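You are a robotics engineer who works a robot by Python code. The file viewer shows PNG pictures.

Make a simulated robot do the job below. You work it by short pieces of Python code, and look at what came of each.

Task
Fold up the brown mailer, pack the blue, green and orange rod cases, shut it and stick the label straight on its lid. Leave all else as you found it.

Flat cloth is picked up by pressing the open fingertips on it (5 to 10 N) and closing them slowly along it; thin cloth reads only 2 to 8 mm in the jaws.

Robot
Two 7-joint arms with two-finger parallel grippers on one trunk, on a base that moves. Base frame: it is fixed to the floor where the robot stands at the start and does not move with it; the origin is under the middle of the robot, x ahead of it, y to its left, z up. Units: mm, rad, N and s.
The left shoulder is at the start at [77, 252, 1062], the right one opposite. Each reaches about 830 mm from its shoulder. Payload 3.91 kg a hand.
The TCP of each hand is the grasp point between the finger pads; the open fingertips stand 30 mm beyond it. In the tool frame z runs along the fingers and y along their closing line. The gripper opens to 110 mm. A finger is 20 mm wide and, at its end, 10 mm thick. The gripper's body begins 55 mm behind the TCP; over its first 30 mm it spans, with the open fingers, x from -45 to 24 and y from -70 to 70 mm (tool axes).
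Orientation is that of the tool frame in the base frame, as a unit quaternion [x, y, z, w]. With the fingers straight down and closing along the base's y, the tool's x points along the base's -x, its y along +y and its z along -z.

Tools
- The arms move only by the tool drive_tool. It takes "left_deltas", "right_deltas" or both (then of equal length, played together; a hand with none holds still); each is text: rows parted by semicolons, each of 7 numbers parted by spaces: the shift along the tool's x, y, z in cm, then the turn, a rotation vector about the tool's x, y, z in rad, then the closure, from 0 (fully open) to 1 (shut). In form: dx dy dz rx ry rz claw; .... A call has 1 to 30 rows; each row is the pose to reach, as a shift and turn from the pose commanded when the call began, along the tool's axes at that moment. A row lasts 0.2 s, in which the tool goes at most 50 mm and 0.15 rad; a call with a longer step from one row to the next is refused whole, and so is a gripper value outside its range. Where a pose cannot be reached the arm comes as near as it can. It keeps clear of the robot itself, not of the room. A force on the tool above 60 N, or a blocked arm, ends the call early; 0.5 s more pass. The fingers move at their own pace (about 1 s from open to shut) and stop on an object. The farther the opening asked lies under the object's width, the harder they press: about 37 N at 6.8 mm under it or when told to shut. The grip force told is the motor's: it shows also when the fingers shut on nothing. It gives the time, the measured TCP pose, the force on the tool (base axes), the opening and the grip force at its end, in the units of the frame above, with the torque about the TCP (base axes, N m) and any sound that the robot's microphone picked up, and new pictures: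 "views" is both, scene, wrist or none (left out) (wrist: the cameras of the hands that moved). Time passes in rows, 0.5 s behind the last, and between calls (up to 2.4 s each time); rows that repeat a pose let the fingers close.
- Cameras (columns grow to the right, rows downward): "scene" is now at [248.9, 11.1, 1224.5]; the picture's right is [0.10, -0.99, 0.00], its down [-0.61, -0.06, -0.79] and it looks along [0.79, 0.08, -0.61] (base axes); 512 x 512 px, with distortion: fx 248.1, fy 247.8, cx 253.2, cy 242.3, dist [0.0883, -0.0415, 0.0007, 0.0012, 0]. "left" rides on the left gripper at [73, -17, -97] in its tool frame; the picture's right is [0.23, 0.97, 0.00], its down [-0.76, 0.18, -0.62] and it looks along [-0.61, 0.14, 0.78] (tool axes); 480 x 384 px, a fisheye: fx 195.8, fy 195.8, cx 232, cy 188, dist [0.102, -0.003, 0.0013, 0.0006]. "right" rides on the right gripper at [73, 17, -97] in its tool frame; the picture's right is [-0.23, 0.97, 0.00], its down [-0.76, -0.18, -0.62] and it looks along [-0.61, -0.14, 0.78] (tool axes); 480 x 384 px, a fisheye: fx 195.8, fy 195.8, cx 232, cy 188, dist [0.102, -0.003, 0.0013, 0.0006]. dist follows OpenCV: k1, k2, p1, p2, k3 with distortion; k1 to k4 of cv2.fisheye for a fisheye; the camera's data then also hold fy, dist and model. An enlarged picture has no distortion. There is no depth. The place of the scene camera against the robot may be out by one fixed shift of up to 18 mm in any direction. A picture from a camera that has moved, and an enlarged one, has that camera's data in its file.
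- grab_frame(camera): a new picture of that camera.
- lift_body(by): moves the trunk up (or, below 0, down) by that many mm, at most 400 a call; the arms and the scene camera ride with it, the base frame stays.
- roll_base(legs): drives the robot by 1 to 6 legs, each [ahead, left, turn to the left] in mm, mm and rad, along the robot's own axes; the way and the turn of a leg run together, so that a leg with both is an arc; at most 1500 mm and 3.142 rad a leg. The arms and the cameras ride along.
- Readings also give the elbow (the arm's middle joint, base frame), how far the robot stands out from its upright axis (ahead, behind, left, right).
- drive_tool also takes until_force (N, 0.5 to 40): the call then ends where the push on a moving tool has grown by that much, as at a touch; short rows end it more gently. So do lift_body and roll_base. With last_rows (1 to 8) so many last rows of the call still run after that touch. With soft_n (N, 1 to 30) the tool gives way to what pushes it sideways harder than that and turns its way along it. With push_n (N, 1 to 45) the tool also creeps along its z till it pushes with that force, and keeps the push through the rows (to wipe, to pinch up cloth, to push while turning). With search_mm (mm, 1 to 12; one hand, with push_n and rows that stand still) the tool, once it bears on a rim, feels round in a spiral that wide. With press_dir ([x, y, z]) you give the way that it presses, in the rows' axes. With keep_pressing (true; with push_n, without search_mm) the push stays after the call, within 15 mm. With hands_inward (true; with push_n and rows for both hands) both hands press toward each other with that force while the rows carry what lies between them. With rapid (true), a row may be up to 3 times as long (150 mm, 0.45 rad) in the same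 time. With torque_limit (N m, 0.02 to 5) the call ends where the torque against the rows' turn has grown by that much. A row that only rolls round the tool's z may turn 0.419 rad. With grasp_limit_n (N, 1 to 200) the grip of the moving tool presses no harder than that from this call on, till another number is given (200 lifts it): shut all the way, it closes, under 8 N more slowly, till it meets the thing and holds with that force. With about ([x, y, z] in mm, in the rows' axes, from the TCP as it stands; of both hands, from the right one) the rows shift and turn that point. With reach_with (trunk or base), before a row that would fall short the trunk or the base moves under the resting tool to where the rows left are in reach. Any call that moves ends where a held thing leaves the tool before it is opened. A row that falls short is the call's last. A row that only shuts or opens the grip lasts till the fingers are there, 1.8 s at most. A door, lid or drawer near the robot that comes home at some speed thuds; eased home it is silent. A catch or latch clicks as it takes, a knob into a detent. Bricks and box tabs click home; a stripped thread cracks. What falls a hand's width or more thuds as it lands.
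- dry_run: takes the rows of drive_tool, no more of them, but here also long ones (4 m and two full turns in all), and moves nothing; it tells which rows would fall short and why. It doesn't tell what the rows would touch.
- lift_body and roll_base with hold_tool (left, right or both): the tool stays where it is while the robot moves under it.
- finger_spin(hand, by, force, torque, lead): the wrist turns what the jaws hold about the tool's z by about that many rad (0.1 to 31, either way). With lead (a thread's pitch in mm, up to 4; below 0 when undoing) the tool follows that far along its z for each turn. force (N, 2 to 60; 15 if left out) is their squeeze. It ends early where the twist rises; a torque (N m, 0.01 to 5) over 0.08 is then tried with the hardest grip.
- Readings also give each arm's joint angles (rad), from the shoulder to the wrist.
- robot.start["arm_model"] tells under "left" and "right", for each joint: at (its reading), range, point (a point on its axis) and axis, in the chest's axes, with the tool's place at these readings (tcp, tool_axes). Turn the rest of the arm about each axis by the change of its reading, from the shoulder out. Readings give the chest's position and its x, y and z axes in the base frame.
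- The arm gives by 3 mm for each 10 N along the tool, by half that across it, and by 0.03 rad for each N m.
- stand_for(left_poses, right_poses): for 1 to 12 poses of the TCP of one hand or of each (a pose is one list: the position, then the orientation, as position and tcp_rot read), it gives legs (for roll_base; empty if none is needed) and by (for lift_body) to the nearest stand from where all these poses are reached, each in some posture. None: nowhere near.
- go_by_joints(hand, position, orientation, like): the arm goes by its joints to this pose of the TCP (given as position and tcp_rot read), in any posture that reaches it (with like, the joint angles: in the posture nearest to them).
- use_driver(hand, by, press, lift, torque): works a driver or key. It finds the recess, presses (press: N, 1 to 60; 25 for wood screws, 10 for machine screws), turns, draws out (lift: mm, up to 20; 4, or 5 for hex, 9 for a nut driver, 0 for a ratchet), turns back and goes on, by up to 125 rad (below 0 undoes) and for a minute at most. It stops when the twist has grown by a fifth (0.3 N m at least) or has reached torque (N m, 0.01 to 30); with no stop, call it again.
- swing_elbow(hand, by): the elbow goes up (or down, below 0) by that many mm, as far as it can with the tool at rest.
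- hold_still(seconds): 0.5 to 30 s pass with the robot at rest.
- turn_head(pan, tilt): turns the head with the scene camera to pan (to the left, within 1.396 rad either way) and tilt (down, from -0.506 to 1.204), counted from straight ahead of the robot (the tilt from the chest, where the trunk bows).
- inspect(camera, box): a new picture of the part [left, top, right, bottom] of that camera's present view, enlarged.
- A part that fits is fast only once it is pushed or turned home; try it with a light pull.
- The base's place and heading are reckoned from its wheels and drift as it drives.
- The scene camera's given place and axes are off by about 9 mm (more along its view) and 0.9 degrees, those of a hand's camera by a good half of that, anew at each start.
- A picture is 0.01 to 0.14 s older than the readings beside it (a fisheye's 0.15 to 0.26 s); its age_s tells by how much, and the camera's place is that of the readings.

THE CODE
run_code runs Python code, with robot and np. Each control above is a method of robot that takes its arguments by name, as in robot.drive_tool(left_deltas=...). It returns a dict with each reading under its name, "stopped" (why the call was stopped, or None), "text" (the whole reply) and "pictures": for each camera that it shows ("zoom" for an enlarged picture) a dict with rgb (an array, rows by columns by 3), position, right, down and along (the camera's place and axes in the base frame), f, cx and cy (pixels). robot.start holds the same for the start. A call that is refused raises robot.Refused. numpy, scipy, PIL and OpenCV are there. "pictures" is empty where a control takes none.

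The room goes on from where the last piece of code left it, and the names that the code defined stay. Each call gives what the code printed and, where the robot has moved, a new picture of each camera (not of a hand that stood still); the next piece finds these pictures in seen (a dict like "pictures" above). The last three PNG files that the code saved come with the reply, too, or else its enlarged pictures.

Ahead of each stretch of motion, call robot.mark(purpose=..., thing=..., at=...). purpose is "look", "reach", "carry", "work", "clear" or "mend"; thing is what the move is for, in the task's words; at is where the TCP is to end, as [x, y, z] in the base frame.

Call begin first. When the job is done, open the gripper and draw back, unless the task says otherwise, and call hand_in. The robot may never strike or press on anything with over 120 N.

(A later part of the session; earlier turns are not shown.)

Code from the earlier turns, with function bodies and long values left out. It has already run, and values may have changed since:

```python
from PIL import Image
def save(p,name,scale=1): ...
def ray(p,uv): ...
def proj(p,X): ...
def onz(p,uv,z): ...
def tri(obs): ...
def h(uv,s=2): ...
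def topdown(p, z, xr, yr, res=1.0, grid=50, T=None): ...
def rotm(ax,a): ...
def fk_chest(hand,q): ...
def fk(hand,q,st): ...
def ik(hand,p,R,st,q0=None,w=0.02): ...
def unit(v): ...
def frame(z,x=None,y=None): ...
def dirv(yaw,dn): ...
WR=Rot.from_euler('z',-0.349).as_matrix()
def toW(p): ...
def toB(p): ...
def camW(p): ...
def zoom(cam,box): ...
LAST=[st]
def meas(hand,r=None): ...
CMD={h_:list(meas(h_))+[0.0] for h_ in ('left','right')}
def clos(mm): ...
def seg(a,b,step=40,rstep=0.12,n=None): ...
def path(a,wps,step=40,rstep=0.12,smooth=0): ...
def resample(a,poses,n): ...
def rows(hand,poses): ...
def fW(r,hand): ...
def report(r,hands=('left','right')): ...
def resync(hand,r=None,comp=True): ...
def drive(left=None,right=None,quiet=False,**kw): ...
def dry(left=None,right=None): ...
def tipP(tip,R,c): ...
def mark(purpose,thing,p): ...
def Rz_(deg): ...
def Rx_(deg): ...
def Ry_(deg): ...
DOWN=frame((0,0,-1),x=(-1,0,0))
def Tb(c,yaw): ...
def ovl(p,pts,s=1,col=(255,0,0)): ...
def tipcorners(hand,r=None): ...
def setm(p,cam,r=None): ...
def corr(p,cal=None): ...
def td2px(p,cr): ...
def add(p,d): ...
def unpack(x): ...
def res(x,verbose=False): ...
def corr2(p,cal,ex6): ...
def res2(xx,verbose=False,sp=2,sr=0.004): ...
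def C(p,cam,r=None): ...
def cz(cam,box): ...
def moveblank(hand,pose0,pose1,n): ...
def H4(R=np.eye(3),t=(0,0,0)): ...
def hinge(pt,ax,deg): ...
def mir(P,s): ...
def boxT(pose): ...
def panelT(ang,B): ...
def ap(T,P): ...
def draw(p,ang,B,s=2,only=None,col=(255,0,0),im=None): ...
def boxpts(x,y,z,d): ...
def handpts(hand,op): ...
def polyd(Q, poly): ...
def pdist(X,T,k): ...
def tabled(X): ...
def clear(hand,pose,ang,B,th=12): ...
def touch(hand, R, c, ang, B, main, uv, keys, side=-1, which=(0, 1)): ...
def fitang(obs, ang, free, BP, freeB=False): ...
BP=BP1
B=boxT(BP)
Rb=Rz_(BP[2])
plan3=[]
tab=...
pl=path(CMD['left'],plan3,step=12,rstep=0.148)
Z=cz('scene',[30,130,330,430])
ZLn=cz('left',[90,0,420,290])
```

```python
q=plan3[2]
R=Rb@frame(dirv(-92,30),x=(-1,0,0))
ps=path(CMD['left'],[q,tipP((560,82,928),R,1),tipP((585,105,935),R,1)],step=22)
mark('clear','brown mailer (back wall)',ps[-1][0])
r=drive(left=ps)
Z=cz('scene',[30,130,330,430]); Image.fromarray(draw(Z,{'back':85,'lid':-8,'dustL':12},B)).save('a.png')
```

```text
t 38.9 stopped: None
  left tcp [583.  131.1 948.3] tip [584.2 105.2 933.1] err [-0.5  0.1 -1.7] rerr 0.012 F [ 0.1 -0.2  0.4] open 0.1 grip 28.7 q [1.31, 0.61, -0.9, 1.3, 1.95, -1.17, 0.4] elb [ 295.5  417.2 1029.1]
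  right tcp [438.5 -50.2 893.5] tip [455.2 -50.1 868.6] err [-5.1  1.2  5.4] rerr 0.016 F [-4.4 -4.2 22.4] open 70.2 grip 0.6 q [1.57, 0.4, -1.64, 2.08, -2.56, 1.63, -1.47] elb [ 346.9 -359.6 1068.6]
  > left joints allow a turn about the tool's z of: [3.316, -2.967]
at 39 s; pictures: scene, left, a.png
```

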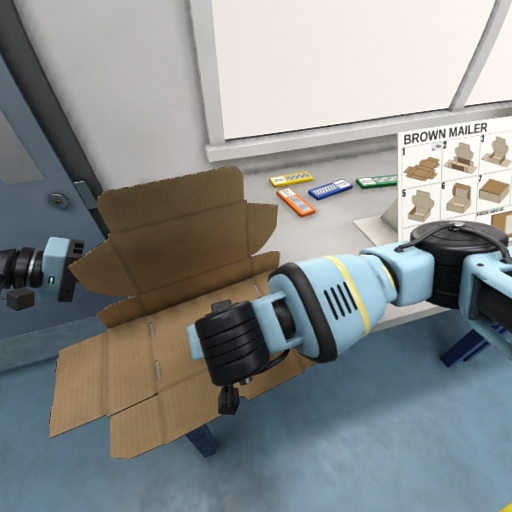

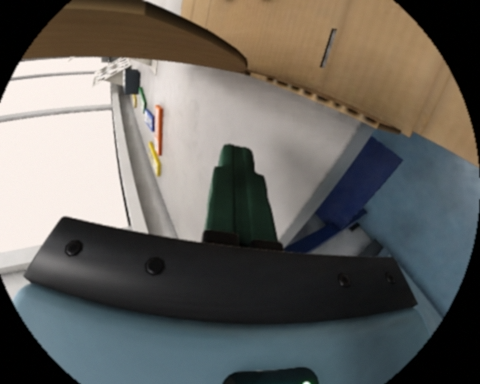

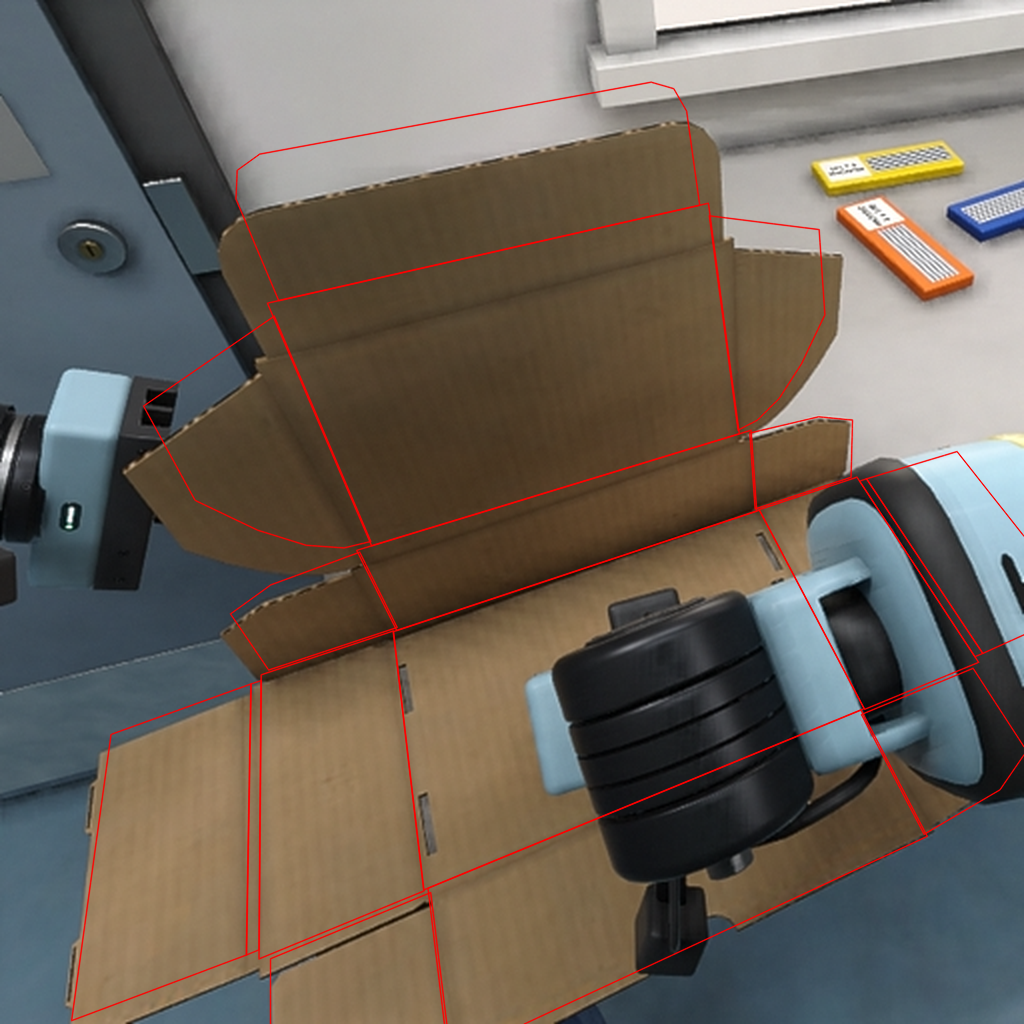

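```python
ang,BP=fitang([(Z,'inL',(-71.5,274),h((72,1036))),(Z,'inL',(71.5,274),h((103,752))),(Z,'floor',(-41,115),h((428,825))),(Z,'floor',(41,115),h((406,688))),(Z,'floor',(41,-115),h((769,551))),(Z,'front',(-150.5,-15),h((734,930))),(Z,'floor',(-79,120),h((430,904))),(Z,'dustL',(272,175),h((123,470))),(Z,'dustR',(272,-175),h((842,256))),(Z,'lid',(302,-111),h((733,239))),(Z,'lid',(302,111),h((256,360))),(Z,'ebR',(133,-191),h((851,422))),(Z,'ebL',(133,191),h((221,634))),(Z,'back',(151,119),h((355,566)))],{'back':89},['back','lid','dustL'],BP,True)
B=boxT(BP); Rb=Rz_(BP[2])
def toBox(p): return ap(np.linalg.inv(B),p)
print('R tips',toBox(tipcorners('right')))
```

```text
{'back': 90.2, 'lid': 1.1, 'dustL': 10.5} [471.2 -32.7   6.4] res [-1.7  2.2  0.  -1.5 -0.6 -1.2  0.2 -0.4 -0.2  1.5  3.3 -1.  -1.3 -1.1  1.3 -0.3 -0.2  0.9 -0.5  0.2 -0.1  0.1 -0.3  1.1  1.2 -1.  -1.6  0.6]
R tips [[ -5.9  18.6  12.7]
 [-22.4  20.4   1.5]
 [ -4.8  28.5  12.7]
 [-21.4  30.3   1.6]
 [-13.4 -51.2  12.6]
 [-29.9 -49.4   1.4]
 [-14.4 -61.2  12.5]
 [-31.  -59.4   1.4]]
at 39 s; pictures: none, as the robot has not moved
```

```python
def show(hand,ps,ang,tag='',th=12):
    q,e,er,pts=ik(hand,toB(ps[0]),WR@ps[1],LAST[0]); print(tag,toBox(ps[0]+30*ps[1][:,2]),clear(hand,ps,ang,B,th),'ik %.0f'%e,np.round(q,1).tolist())
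ang={'back':90,'lid':1,'dustL':10}
plan=[]
for ph,rr,yaw,pit in [(0,56,-96,28),(20,56,-94,28),(40,56,-90,28),(60,55,-84,29),(80,55,-76,30),(100,55,-66,31),(118,55,-58,32),(134,55,-52,33)]:
    a=dict(ang,ebL=ph); R=Rb@frame(dirv(yaw,pit),x=(-1,0,0))
    ps=touch('left',R,1,a,B,'ebL',(77.5+36,118+rr),['ebL']); plan.append(ps); show('left',ps,a,ph)
pre=[plan[0][0]+Rb@[12,0,3],plan[0][1],1]
pl=path(CMD['left'],[pre]); print([clear('left',q,ang,B) for q in pl])
pl+=path(pre,plan,step=14,rstep=.14)
d=dry(left=pl); print(len(pl))
```

```text
0 [ 88.8 174.   36. ] {'f+:ebL': 0, 'f-:ebL': 0} ik 0 [1.1, 0.7, -0.6, 1.4, 1.9, -1.3, 0.3]
20 [ 69.7 174.8  36. ] {'f+:ebL': 2, 'f-:ebL': 0} ik 0 [1.0, 0.7, -0.6, 1.5, 1.8, -1.2, 0.4]
40 [ 50.7 168.6  36. ] {'f+:ebL': 3, 'f-:ebL': 0} ik 0 [0.9, 0.7, -0.5, 1.7, 1.8, -1.2, 0.5]
60 [ 35.5 155.2  36. ] {'f+:ebL': 4, 'f-:ebL': 0} ik 0 [0.8, 0.7, -0.5, 1.8, 1.7, -1.0, 0.6]
80 [ 25.  137.2  36. ] {'f+:ebL': 5, 'f-:ebL': 0} ik 0 [0.9, 0.9, -0.7, 2.0, 1.5, -0.8, 0.8]
100 [ 22.  116.3  36. ] {'f+:ebL': 6, 'f-:ebL': 0} ik 0 [0.8, 0.8, -0.8, 2.1, 1.1, -0.7, 1.2]
118 [25.4 98.8 36. ] {'f+:ebL': 5, 'f-:ebL': 0} ik 0 [0.8, 0.7, -0.7, 2.1, 0.8, -0.9, 1.3]
134 [31.7 86.2 36. ] {'f+:ebL': 5, 'f-:ebL': 0} ik 0 [0.8, 0.6, -0.7, 2.1, 0.6, -1.0, 1.4]
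[{}, {}]
DRY: every row is in reach
17
at 39 s; pictures: scene
```

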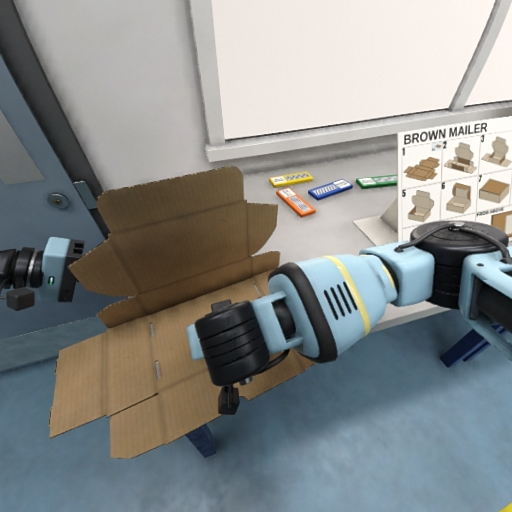

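```python
mark('work','brown mailer (fold in the back left ear)',pl[-1][0])
r=drive(left=pl+[pl[-1]]*2)
Z=cz('scene',[60,220,260,420]); Image.fromarray(draw(Z,dict(ang,ebL=134),B)).save('a.png')
```

```text
t 43.3 stopped: None
  left tcp [473.   77.4 911.8] tip [490.5  59.3 895.4] err [-2.5  3.  -2. ] rerr 0.010 F [-0.5  0.2  0.9] open 0.1 grip 28.1 q [0.93, 0.74, -0.94, 2.14, 0.56, -0.84, 1.56] elb [206.7 451.2 971.3]
  right tcp [438.6 -50.1 893.5] tip [455.2 -50.  868.6] err [-5.   1.2  5.4] rerr 0.018 F [-5.3 -4.5 23. ] open 70.2 grip 1.2 q [1.57, 0.4, -1.64, 2.08, -2.56, 1.63, -1.47] elb [ 344.4 -358.6 1063.7]
  > left joints allow a turn about the tool's z of: [6.283, -2.443]
at 43 s; pictures: scene, left, a.png
```

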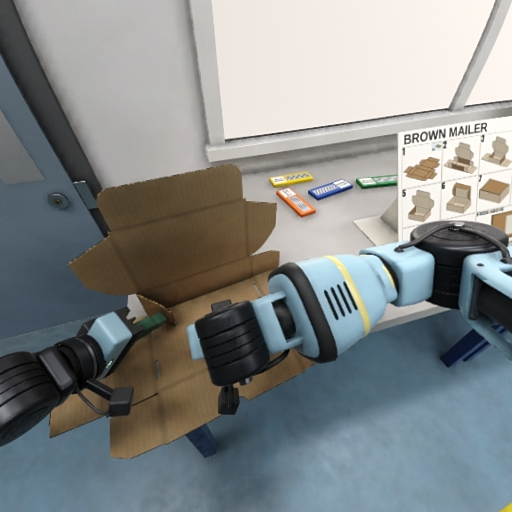

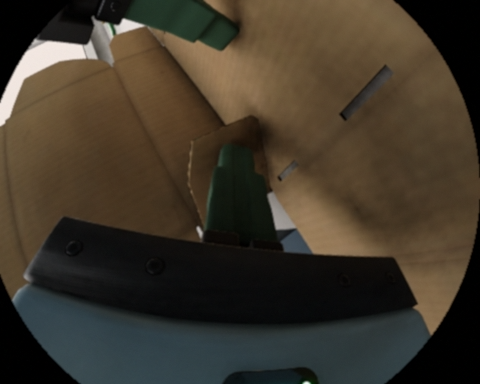

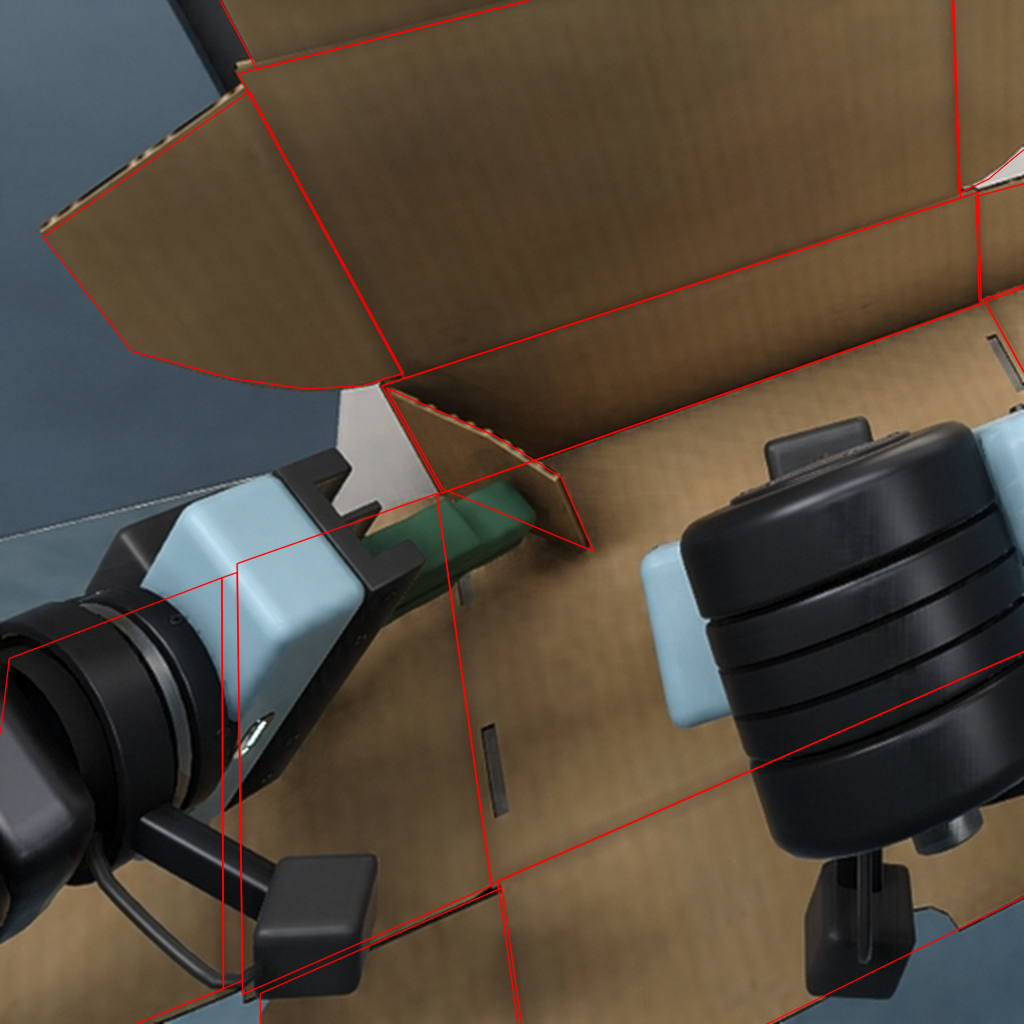

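```python
ang=dict(ang,ebL=90)
plan=[]
for th,r_,v_,yaw,pit in [(0,56,106,-72,-8),(15,56,106,-72,-5),(30,56,105,-72,0),(48,56,104,-73,7),(66,56,102,-74,14),(84,57,100,-75,21),(102,58,98,-77,27),(119,59,96,-79,32),(135,60,94,-80,37)]:
    a=dict(ang,front=th); R=Rb@frame(dirv(yaw,pit),x=(-1,0,0))
    ps=touch('left',R,1,a,B,'front',(-77.5-r_,v_),['front','efL']); plan.append(ps); show('left',ps,a,th)
def bp_(u,v,w): return ap(B,[u,v,w])
R1=Rb@frame(dirv(-58,30),x=(-1,0,0)); R2=Rb@frame(dirv(-66,12),x=(-1,0,0))
wps=[tipP(bp_(0,135,42),R1,1),tipP(bp_(-90,175,45),R1,1),tipP(bp_(-172,170,25),R2,1),tipP(bp_(-172,135,-22),plan[0][1],1),[plan[0][0]+[0,0,-10],plan[0][1],1]]
pl=path(CMD['left'],wps,step=32,smooth=1)
print([clear('left',q,ang,B) for q in pl])
Rv=Rb@DOWN; c70=clos(70)
pr=path(CMD['right'],[[CMD['right'][0]+[0,0,14],CMD['right'][1],c70],tipP(bp_(6,-52,14),Rv,c70),tipP(bp_(6,-52,4),Rv,c70)],step=20,rstep=0.1)
print([clear('right',q,ang,B) for q in pr])
print(len(pl),len(pr))
d=dry(left=pl+plan,right=pr)
```

```text
0 [-133.5  106.   -13.4] {'f+:front': 12, 'f-:front': 2, 'f-:efL': 0, 'B:efL': 6} ik 0 [0.6, 0.9, -1.3, 1.9, 0.5, 0.6, 1.6]
15 [-135.3  106.     0.7] {'f+:front': 11, 'f-:front': 1, 'f-:efL': 0, 'B:efL': 8} ik 0 [0.6, 1.0, -1.2, 2.0, 0.6, 0.5, 1.6]
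30 [-133.8  105.    14.4] {'f+:front': 10, 'f+:efL': 11, 'f-:front': 1, 'f-:efL': 0, 'B:efL': 11} ik 0 [0.6, 1.0, -1.2, 2.1, 0.6, 0.3, 1.5]
48 [-126.6  104.    31.1] {'f+:front': 7, 'f+:efL': 9, 'f-:front': 0, 'f-:efL': 0, 'B:efL': 11} ik 0 [0.7, 1.1, -1.2, 2.3, 0.7, 0.1, 1.4]
66 [-113.4  102.    45.3] {'f+:front': 4, 'f+:efL': 6, 'f-:front': 0, 'f-:efL': 2, 'B:efL': 11} ik 0 [0.7, 1.1, -1.1, 2.3, 0.9, -0.1, 1.4]
84 [-95.4 100.   55.4] {'f+:front': 1, 'f+:efL': 5, 'f-:front': 0, 'f-:efL': 4, 'B:efL': 9} ik 0 [0.8, 1.0, -1.0, 2.3, 1.0, -0.4, 1.3]
102 [-77.7  98.   59.3] {'f+:front': 0, 'f+:efL': 4, 'f-:front': 2, 'f-:efL': 8, 'B:efL': 9} ik 0 [0.8, 1.0, -0.9, 2.3, 1.1, -0.6, 1.3]
119 [-60.8  96.   58.2] {'f+:front': 0, 'f+:efL': 7, 'f-:front': 4, 'B:efL': 12} ik 0 [0.9, 0.9, -0.9, 2.3, 1.2, -0.7, 1.2]
135 [-44.5  94.   51.8] {'f+:front': 0, 'f+:efL': 9, 'f-:front': 6} ik 0 [1.0, 0.9, -0.9, 2.2, 1.2, -0.9, 1.2]
[{'f+:ebL': -1, 'f-:ebL': -1}, {'f-:ebL': 8}, {}, {}, {}, {}, {}, {}, {}, {}, {}, {}, {}, {}, {'f-:efL': 11}, {'f-:front': 12, 'f-:efL': 10, 'B:efL': 8}]
[{'f+:floor': 9, 'f+:table': 12, 'f-:floor': 9, 'f-:table': 12}, {'f+:floor': 9, 'f+:table': 11, 'f-:floor': 9, 'f-:table': 12}, {'f+:floor': 9, 'f+:table': 11, 'f-:floor': 9, 'f-:table': 12}, {'f+:floor': 9, 'f+:table': 11, 'f-:floor': 10}, {'f+:floor': 9, 'f-:floor': 10}, {'f+:floor': 10, 'f-:floor': 11}, {'f+:floor': 11, 'f-:floor': 12}, {}, {'f+:floor': 3, 'f+:table': 6, 'f-:floor': 3, 'f-:table': 6}]
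16 9
DRY: every row is in reach
at 43 s; pictures: scene
```

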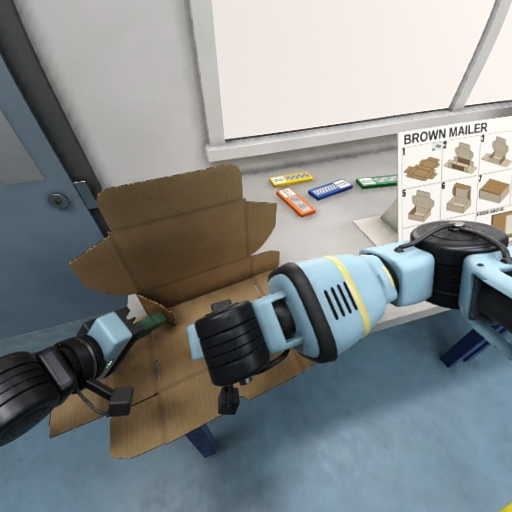

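```python
pr=[list(CMD['right'])]*3+pr
mark('reach','brown mailer (front wall)',pl[-1][0])
r=drive(left=pl,right=pr)
mark('work','brown mailer (hold the floor down)',CMD['right'][0]-[0,0,3])
r=drive(right=[list(CMD['right'])]*3,push_n=20,keep_pressing=True)
Z=cz('scene',[30,180,330,480]); Image.fromarray(draw(Z,ang,B)).save('a.png')
```

```text
t 47.5 stopped: None
  left tcp [314.8  88.  831.2] tip [326.9  60.8 835.1] err [ 0.3  3.2 -2.7] rerr 0.012 F [-0.  -0.8 -0.6] open 0.1 grip 29.3 q [0.37, 0.83, -0.96, 1.9, 0.08, 0.54, 1.98] elb [ 67.3 478.8 938.7]
  right tcp [480.6 -82.8 893.9] tip [480.1 -82.7 863.9] err [-2.4  1.  -1.6] rerr 0.017 F [ 0.3 -1.1  8.8] open 70.1 grip 0.2 q [1.63, 0.41, -1.46, 1.65, -1.84, 1.58, -2.04] elb [ 353.3 -362.4 1091.5]
  > left joints allow a turn about the tool's z of: [5.934, -1.745]
  > right joints allow a turn about the tool's z of: [5.236, -0.873]
t 48.2 stopped: None
  left tcp [314.9  87.2 830.9] tip [326.9  60.  834.8] err [ 0.4  2.5 -3. ] rerr 0.012 F [ 0.2 -0.  -1. ] open 0.1 grip 28.6 q [0.37, 0.83, -0.96, 1.9, 0.08, 0.54, 1.98] elb [ 67.3 478.8 938.7]
  right tcp [480.3 -82.7 893.7] tip [480.  -82.8 863.7] err [-2.6  1.  -1.8] rerr 0.014 F [-0.6 -3.  20.6] open 70.1 grip 0.1 q [1.63, 0.41, -1.46, 1.65, -1.85, 1.58, -2.03] elb [ 353.3 -362.4 1091.5]
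  > right joints allow a turn about the tool's z of: [5.236, -0.873]
at 48 s; pictures: scene, right, left, a.png
```

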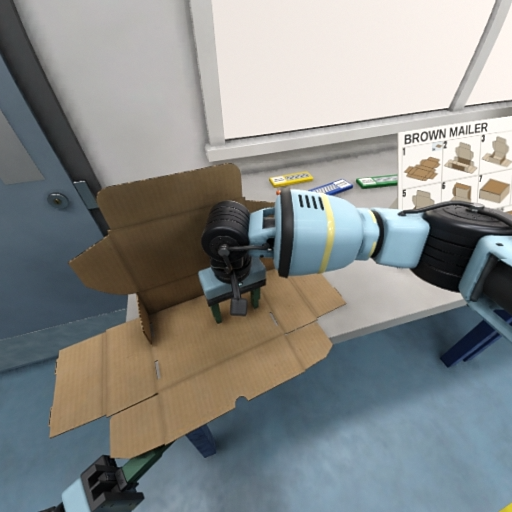

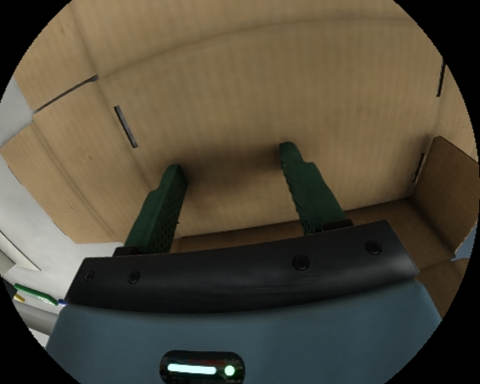

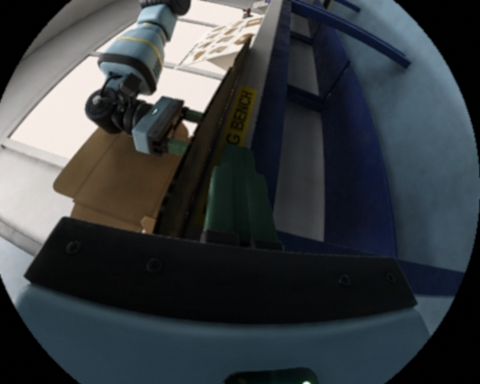

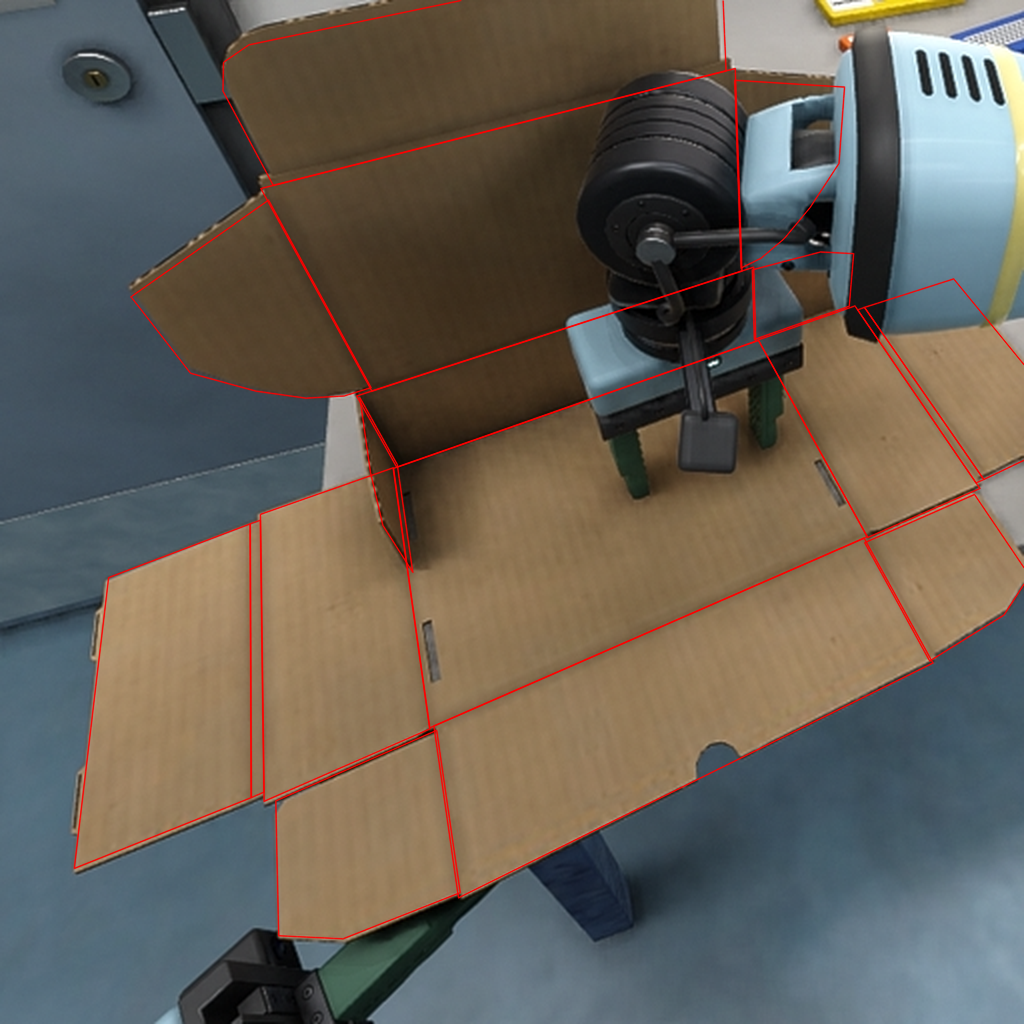

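```python
pl=path(CMD['left'],plan,step=17,rstep=.14); print(len(pl))
mark('work','brown mailer (fold up the front wall)',pl[-1][0])
r=drive(left=pl+[pl[-1]]*2)
Z=cz('scene',[60,220,320,480]); Image.fromarray(draw(Z,dict(ang,front=135),B)).save('a.png')
```

```text
15
t 51.7 stopped: None
  left tcp [405.9  80.8 931.4] tip [412.3  57.9 913.1] err [-3.8  2.1 -0. ] rerr 0.018 F [-5.4  2.1  0.9] open 0.1 grip 28.9 q [2.13, 0.84, -2.28, 2.2, 0.79, -0.15, 2.05] elb [ 293.5  478.9 1207.8]
  right tcp [481.3 -83.2 892.1] tip [481.1 -83.2 862.1] err [ 0.9 -1.   4.6] rerr 0.011 F [ 3.5 -2.3 18.5] open 69.9 grip 0.1 q [1.63, 0.41, -1.46, 1.65, -1.85, 1.58, -2.03] elb [ 353.3 -362.4 1091.5]
  > left joints allow a turn about the tool's z of: [6.283, -1.571]
at 52 s; pictures: scene, left, a.png
```

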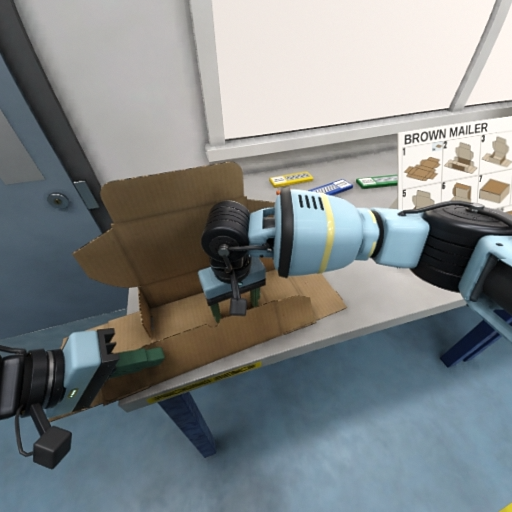

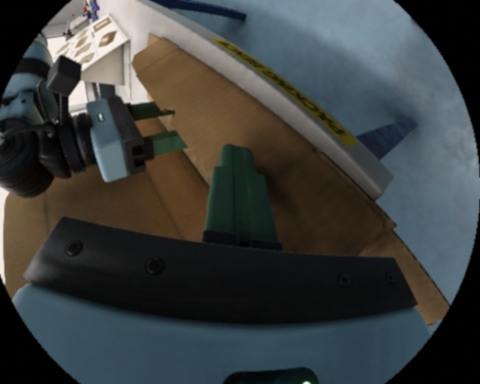

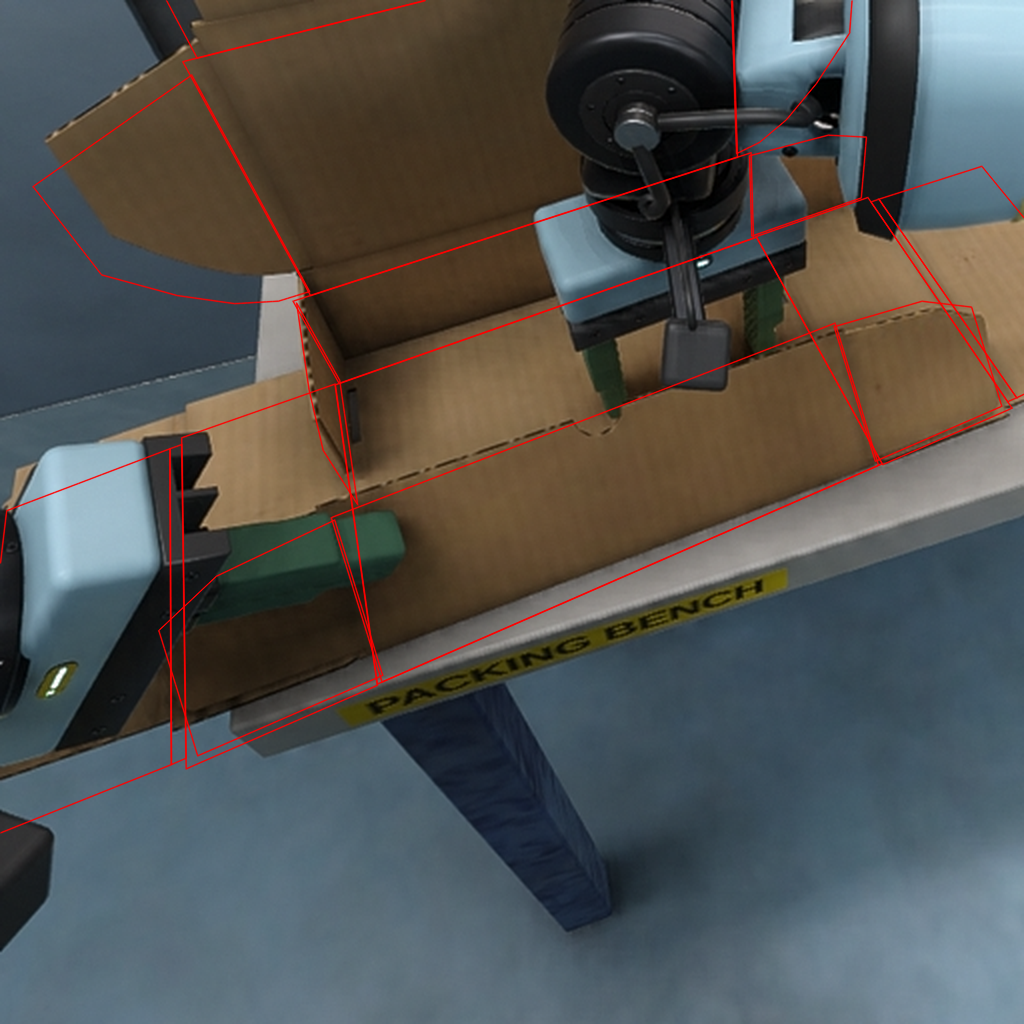

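```python
ZRn=C(robot.grab_frame(camera='right')['pictures']['right'],'right')
a,BP=fitang([(Z,'floor',(41,115),h((353,415))),(Z,'floor',(77.5,119),h((345,358))),(Z,'sideL',(78,196),h((185,403))),(Z,'floor',(-77.5,-119),h((880,461))),(Z,'floor',(-77.5,119),h((360,657))),(Z,'front',(-150.5,-119),h((838,331))),(Z,'front',(-150.5,119),h((316,508))),(Z,'dustL',(272,175),h((46,138))),(Z,'lid',(302,111),h((192,22))),(Z,'back',(151,119),h((300,271)))],dict(ang,front=125),['back','lid','front'],BP,True)
B=boxT(BP); Rb=Rz_(BP[2])
Image.fromarray(draw(Z,a,B)).save('a.png'); Image.fromarray(draw(ZRn,a,B)).save('b.png')
print(toBox(tipcorners('right')),toBox(tipcorners('left')),LAST[0]['right_ft_torque'])
```

```text
{'back': 87.0, 'lid': 1.5, 'dustL': 10.0, 'ebL': 90.0, 'front': 122.1} [478.7 -31.2   3.5] res [ 1.   0.4 -1.4  1.   1.6  1.5 -6.1  2.5  3.1 -1.6  1.4 -0.1  0.3 -0.7  0.7 -0.1  0.1  0.3 -1.4  0.2]
[[  7.6 -16.7   0.6]
 [-12.4 -17.7   0.7]
 [  7.1  -6.7   0.6]
 [-12.9  -7.7   0.7]
 [ 11.1 -86.5   0.5]
 [ -8.9 -87.5   0.6]
 [ 11.6 -96.5   0.5]
 [ -8.4 -97.5   0.6]] [[-51.1  94.4  52.3]
 [-70.8  91.5  50.8]
 [-51.4 100.6  44.4]
 [-71.1  97.6  42.9]
 [-51.1  94.3  52.4]
 [-70.8  91.4  50.8]
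 [-50.8  88.2  60.3]
 [-70.5  85.2  58.7]] [-0.31, -0.1, -0.15]
at 52 s; pictures: a.png, b.png
```

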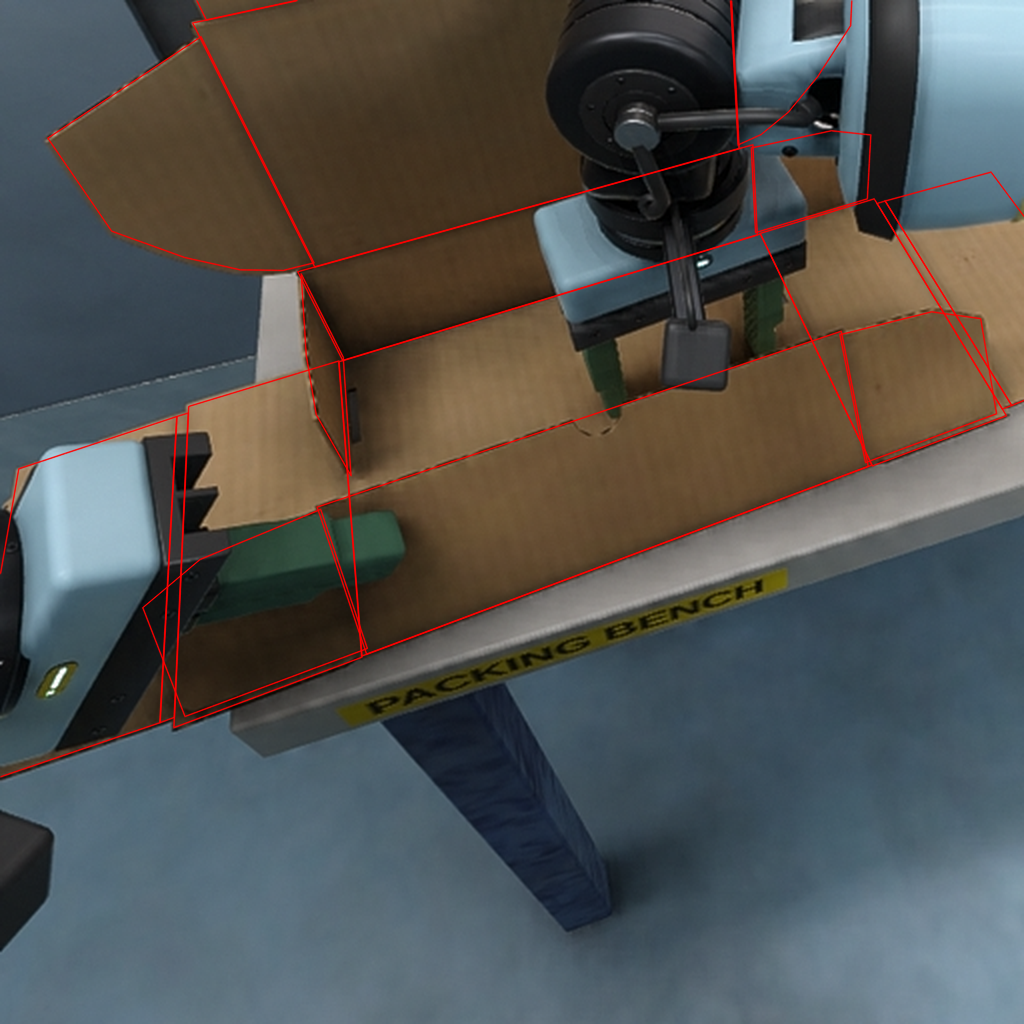

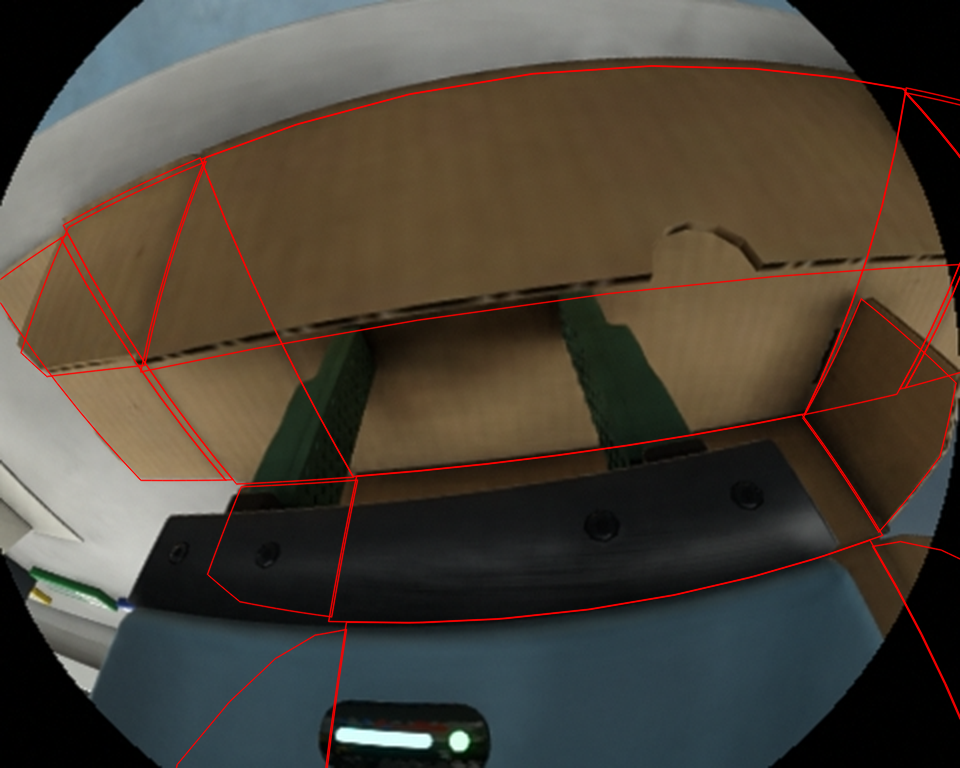

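```python
ang=dict(a); p,R,c=CMD['left']
pl=[[p+Rb@np.array(d),R,1] for d in ((3,0,-4),(7,0,-8),(11,0,-12.5))]
r=drive(left=pl+[pl[-1]]*2)
Z=cz('scene',[60,220,320,480]); Image.fromarray(draw(Z,dict(ang,front=137),B)).save('a.png')
```

```text
t 52.8 stopped: None
  left tcp [417.2  80.6 920.7] tip [423.6  57.6 902.5] err [-3.6  1.3  1.8] rerr 0.013 F [-5.5  3.7  7.4] open 0.1 grip 29.1 q [2.11, 0.82, -2.28, 2.15, 0.79, -0.11, 2.04] elb [ 296.6  474.  1203.6]
  right tcp [481.3 -83.2 892. ] tip [481.1 -83.2 862. ] err [ 0.9 -1.   4.5] rerr 0.011 F [ 2.7 -0.7 20.7] open 69.9 grip 0.0 q [1.63, 0.41, -1.46, 1.65, -1.85, 1.58, -2.03] elb [ 352.9 -361.2 1090.4]
  > left joints allow a turn about the tool's z of: [6.283, -1.571]
at 53 s; pictures: scene, left, a.png
```

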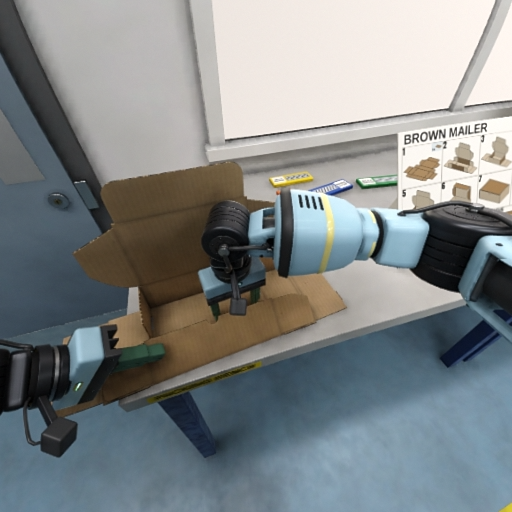

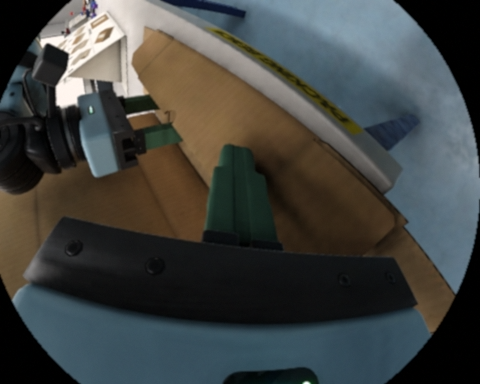

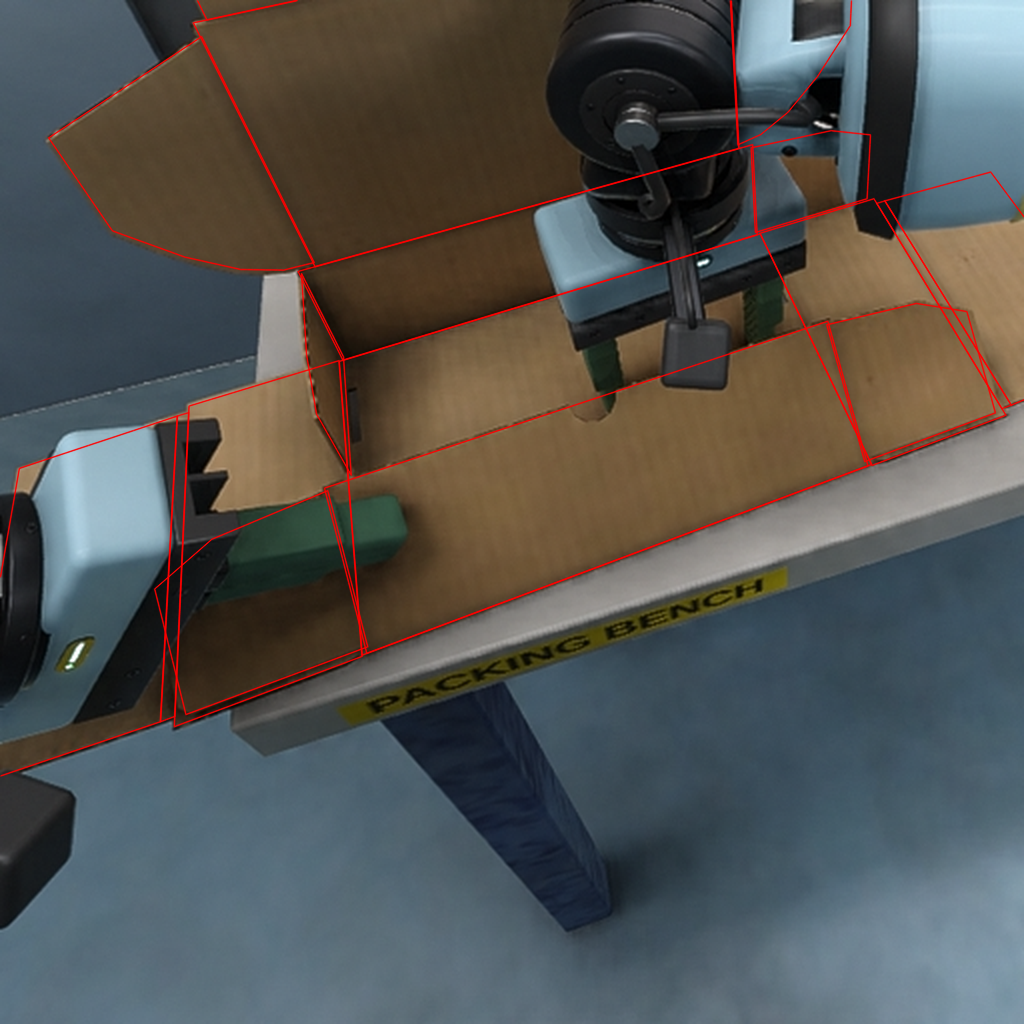

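```python
ang=dict(ang,front=89)
plan=[]
for ph,rr,yaw,pit in [(0,56,-80,30),(20,56,-82,30),(40,56,-85,30),(60,55,-89,30),(80,55,-94,31),(100,55,-99,32),(118,55,-103,33),(134,55,-106,34)]:
    a=dict(ang,efL=ph); R=Rb@frame(dirv(yaw,pit),x=(-1,0,0))
    ps=touch('left',R,1,a,B,'efL',(-77.5-36,118+rr),['efL']); plan.append(ps); show('left',ps,a,ph)
R=CMD['left'][1]
wps=[tipP(bp_(-66,100,62),R,1),tipP(bp_(-100,112,60),R,1),tipP(bp_(-110,150,46),plan[0][1],1),[plan[0][0]+Rb@[-14,0,0],plan[0][1],1]]
pl=path(CMD['left'],wps,step=24,smooth=1); print([clear('left',q,ang,B) for q in pl])
pl+=path(pl[-1],plan,step=16,rstep=.14); print(len(pl))
d=dry(left=pl)
if 'short' not in d['text']:
    mark('work','brown mailer (fold in the front left ear)',pl[-1][0])
    r=drive(left=pl+[pl[-1]]*2)
    Z=cz('scene',[60,220,320,480]); Image.fromarray(draw(Z,dict(ang,efL=134),B)).save('a.png')
```

```text
0 [-89.5 174.   35.8] {'f+:efL': 0, 'f-:efL': 0} ik 0 [2.1, 1.1, -2.4, 2.2, 0.1, 0.2, 2.5]
20 [-70.4 174.8  36.1] {'f+:efL': 2, 'f-:efL': 0} ik 0 [2.1, 1.1, -2.4, 2.1, 0.0, 0.2, 2.6]
40 [-51.2 168.5  36.5] {'f+:efL': 3, 'f-:efL': 0} ik 0 [2.1, 1.0, -2.4, 2.0, 0.0, 0.3, 2.7]
60 [-35.8 154.7  36.7] {'f+:efL': 5, 'f-:efL': 0} ik 0 [2.1, 0.9, -2.4, 1.9, 0.0, 0.4, 2.7]
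80 [-25.5 136.1  36.9] {'f+:efL': 5, 'f-:efL': 0} ik 0 [2.1, 0.8, -2.4, 1.8, 0.1, 0.5, 2.7]
100 [-22.7 115.5  37. ] {'f+:efL': 5, 'f-:efL': 0} ik 0 [2.1, 0.7, -2.4, 1.8, 0.1, 0.6, 2.8]
118 [-25.2 100.4  36.9] {'f+:efL': 5, 'f-:efL': 0} ik 0 [2.2, 0.6, -2.4, 1.7, 0.1, 0.6, 2.8]
134 [-31.1  87.5  36.8] {'f+:efL': 4, 'f-:efL': 0} ik 0 [2.2, 0.6, -2.4, 1.7, 0.1, 0.6, 2.8]
[{'f+:front': 6, 'f+:efL': 2, 'f-:front': 6, 'f-:efL': 5, 'B:efL': 3}, {'f+:front': -1, 'f+:efL': -1, 'f-:front': -1, 'f-:efL': 1}, {'f+:front': -1, 'f+:efL': -1, 'f-:front': -1, 'f-:efL': -1}, {'f+:front': 7, 'f+:efL': 7, 'f-:front': 7, 'f-:efL': 7}, {}, {}, {}, {}]
21
DRY: every row is in reach
t 58.3 stopped: None
  left tcp [449.9  82.6 914. ] tip [444.4  58.3 897.3] err [ 2.1  4.  -1.1] rerr 0.004 F [-0.4  1.3  0.8] open 0.1 grip 28.8 q [2.23, 0.51, -2.55, 1.72, 0.31, 0.64, 2.65] elb [ 346.   395.5 1243.9]
  right tcp [481.2 -83.1 892. ] tip [480.9 -83.1 862. ] err [ 0.8 -0.9  4.5] rerr 0.007 F [ 2.1 -0.4 19.6] open 69.8 grip 1.0 q [1.63, 0.41, -1.46, 1.65, -1.85, 1.58, -2.03] elb [ 352.9 -361.2 1090.4]
  > left joints allow a turn about the tool's z of: [6.283, -0.349]
at 58 s; pictures: scene, left, a.png
```

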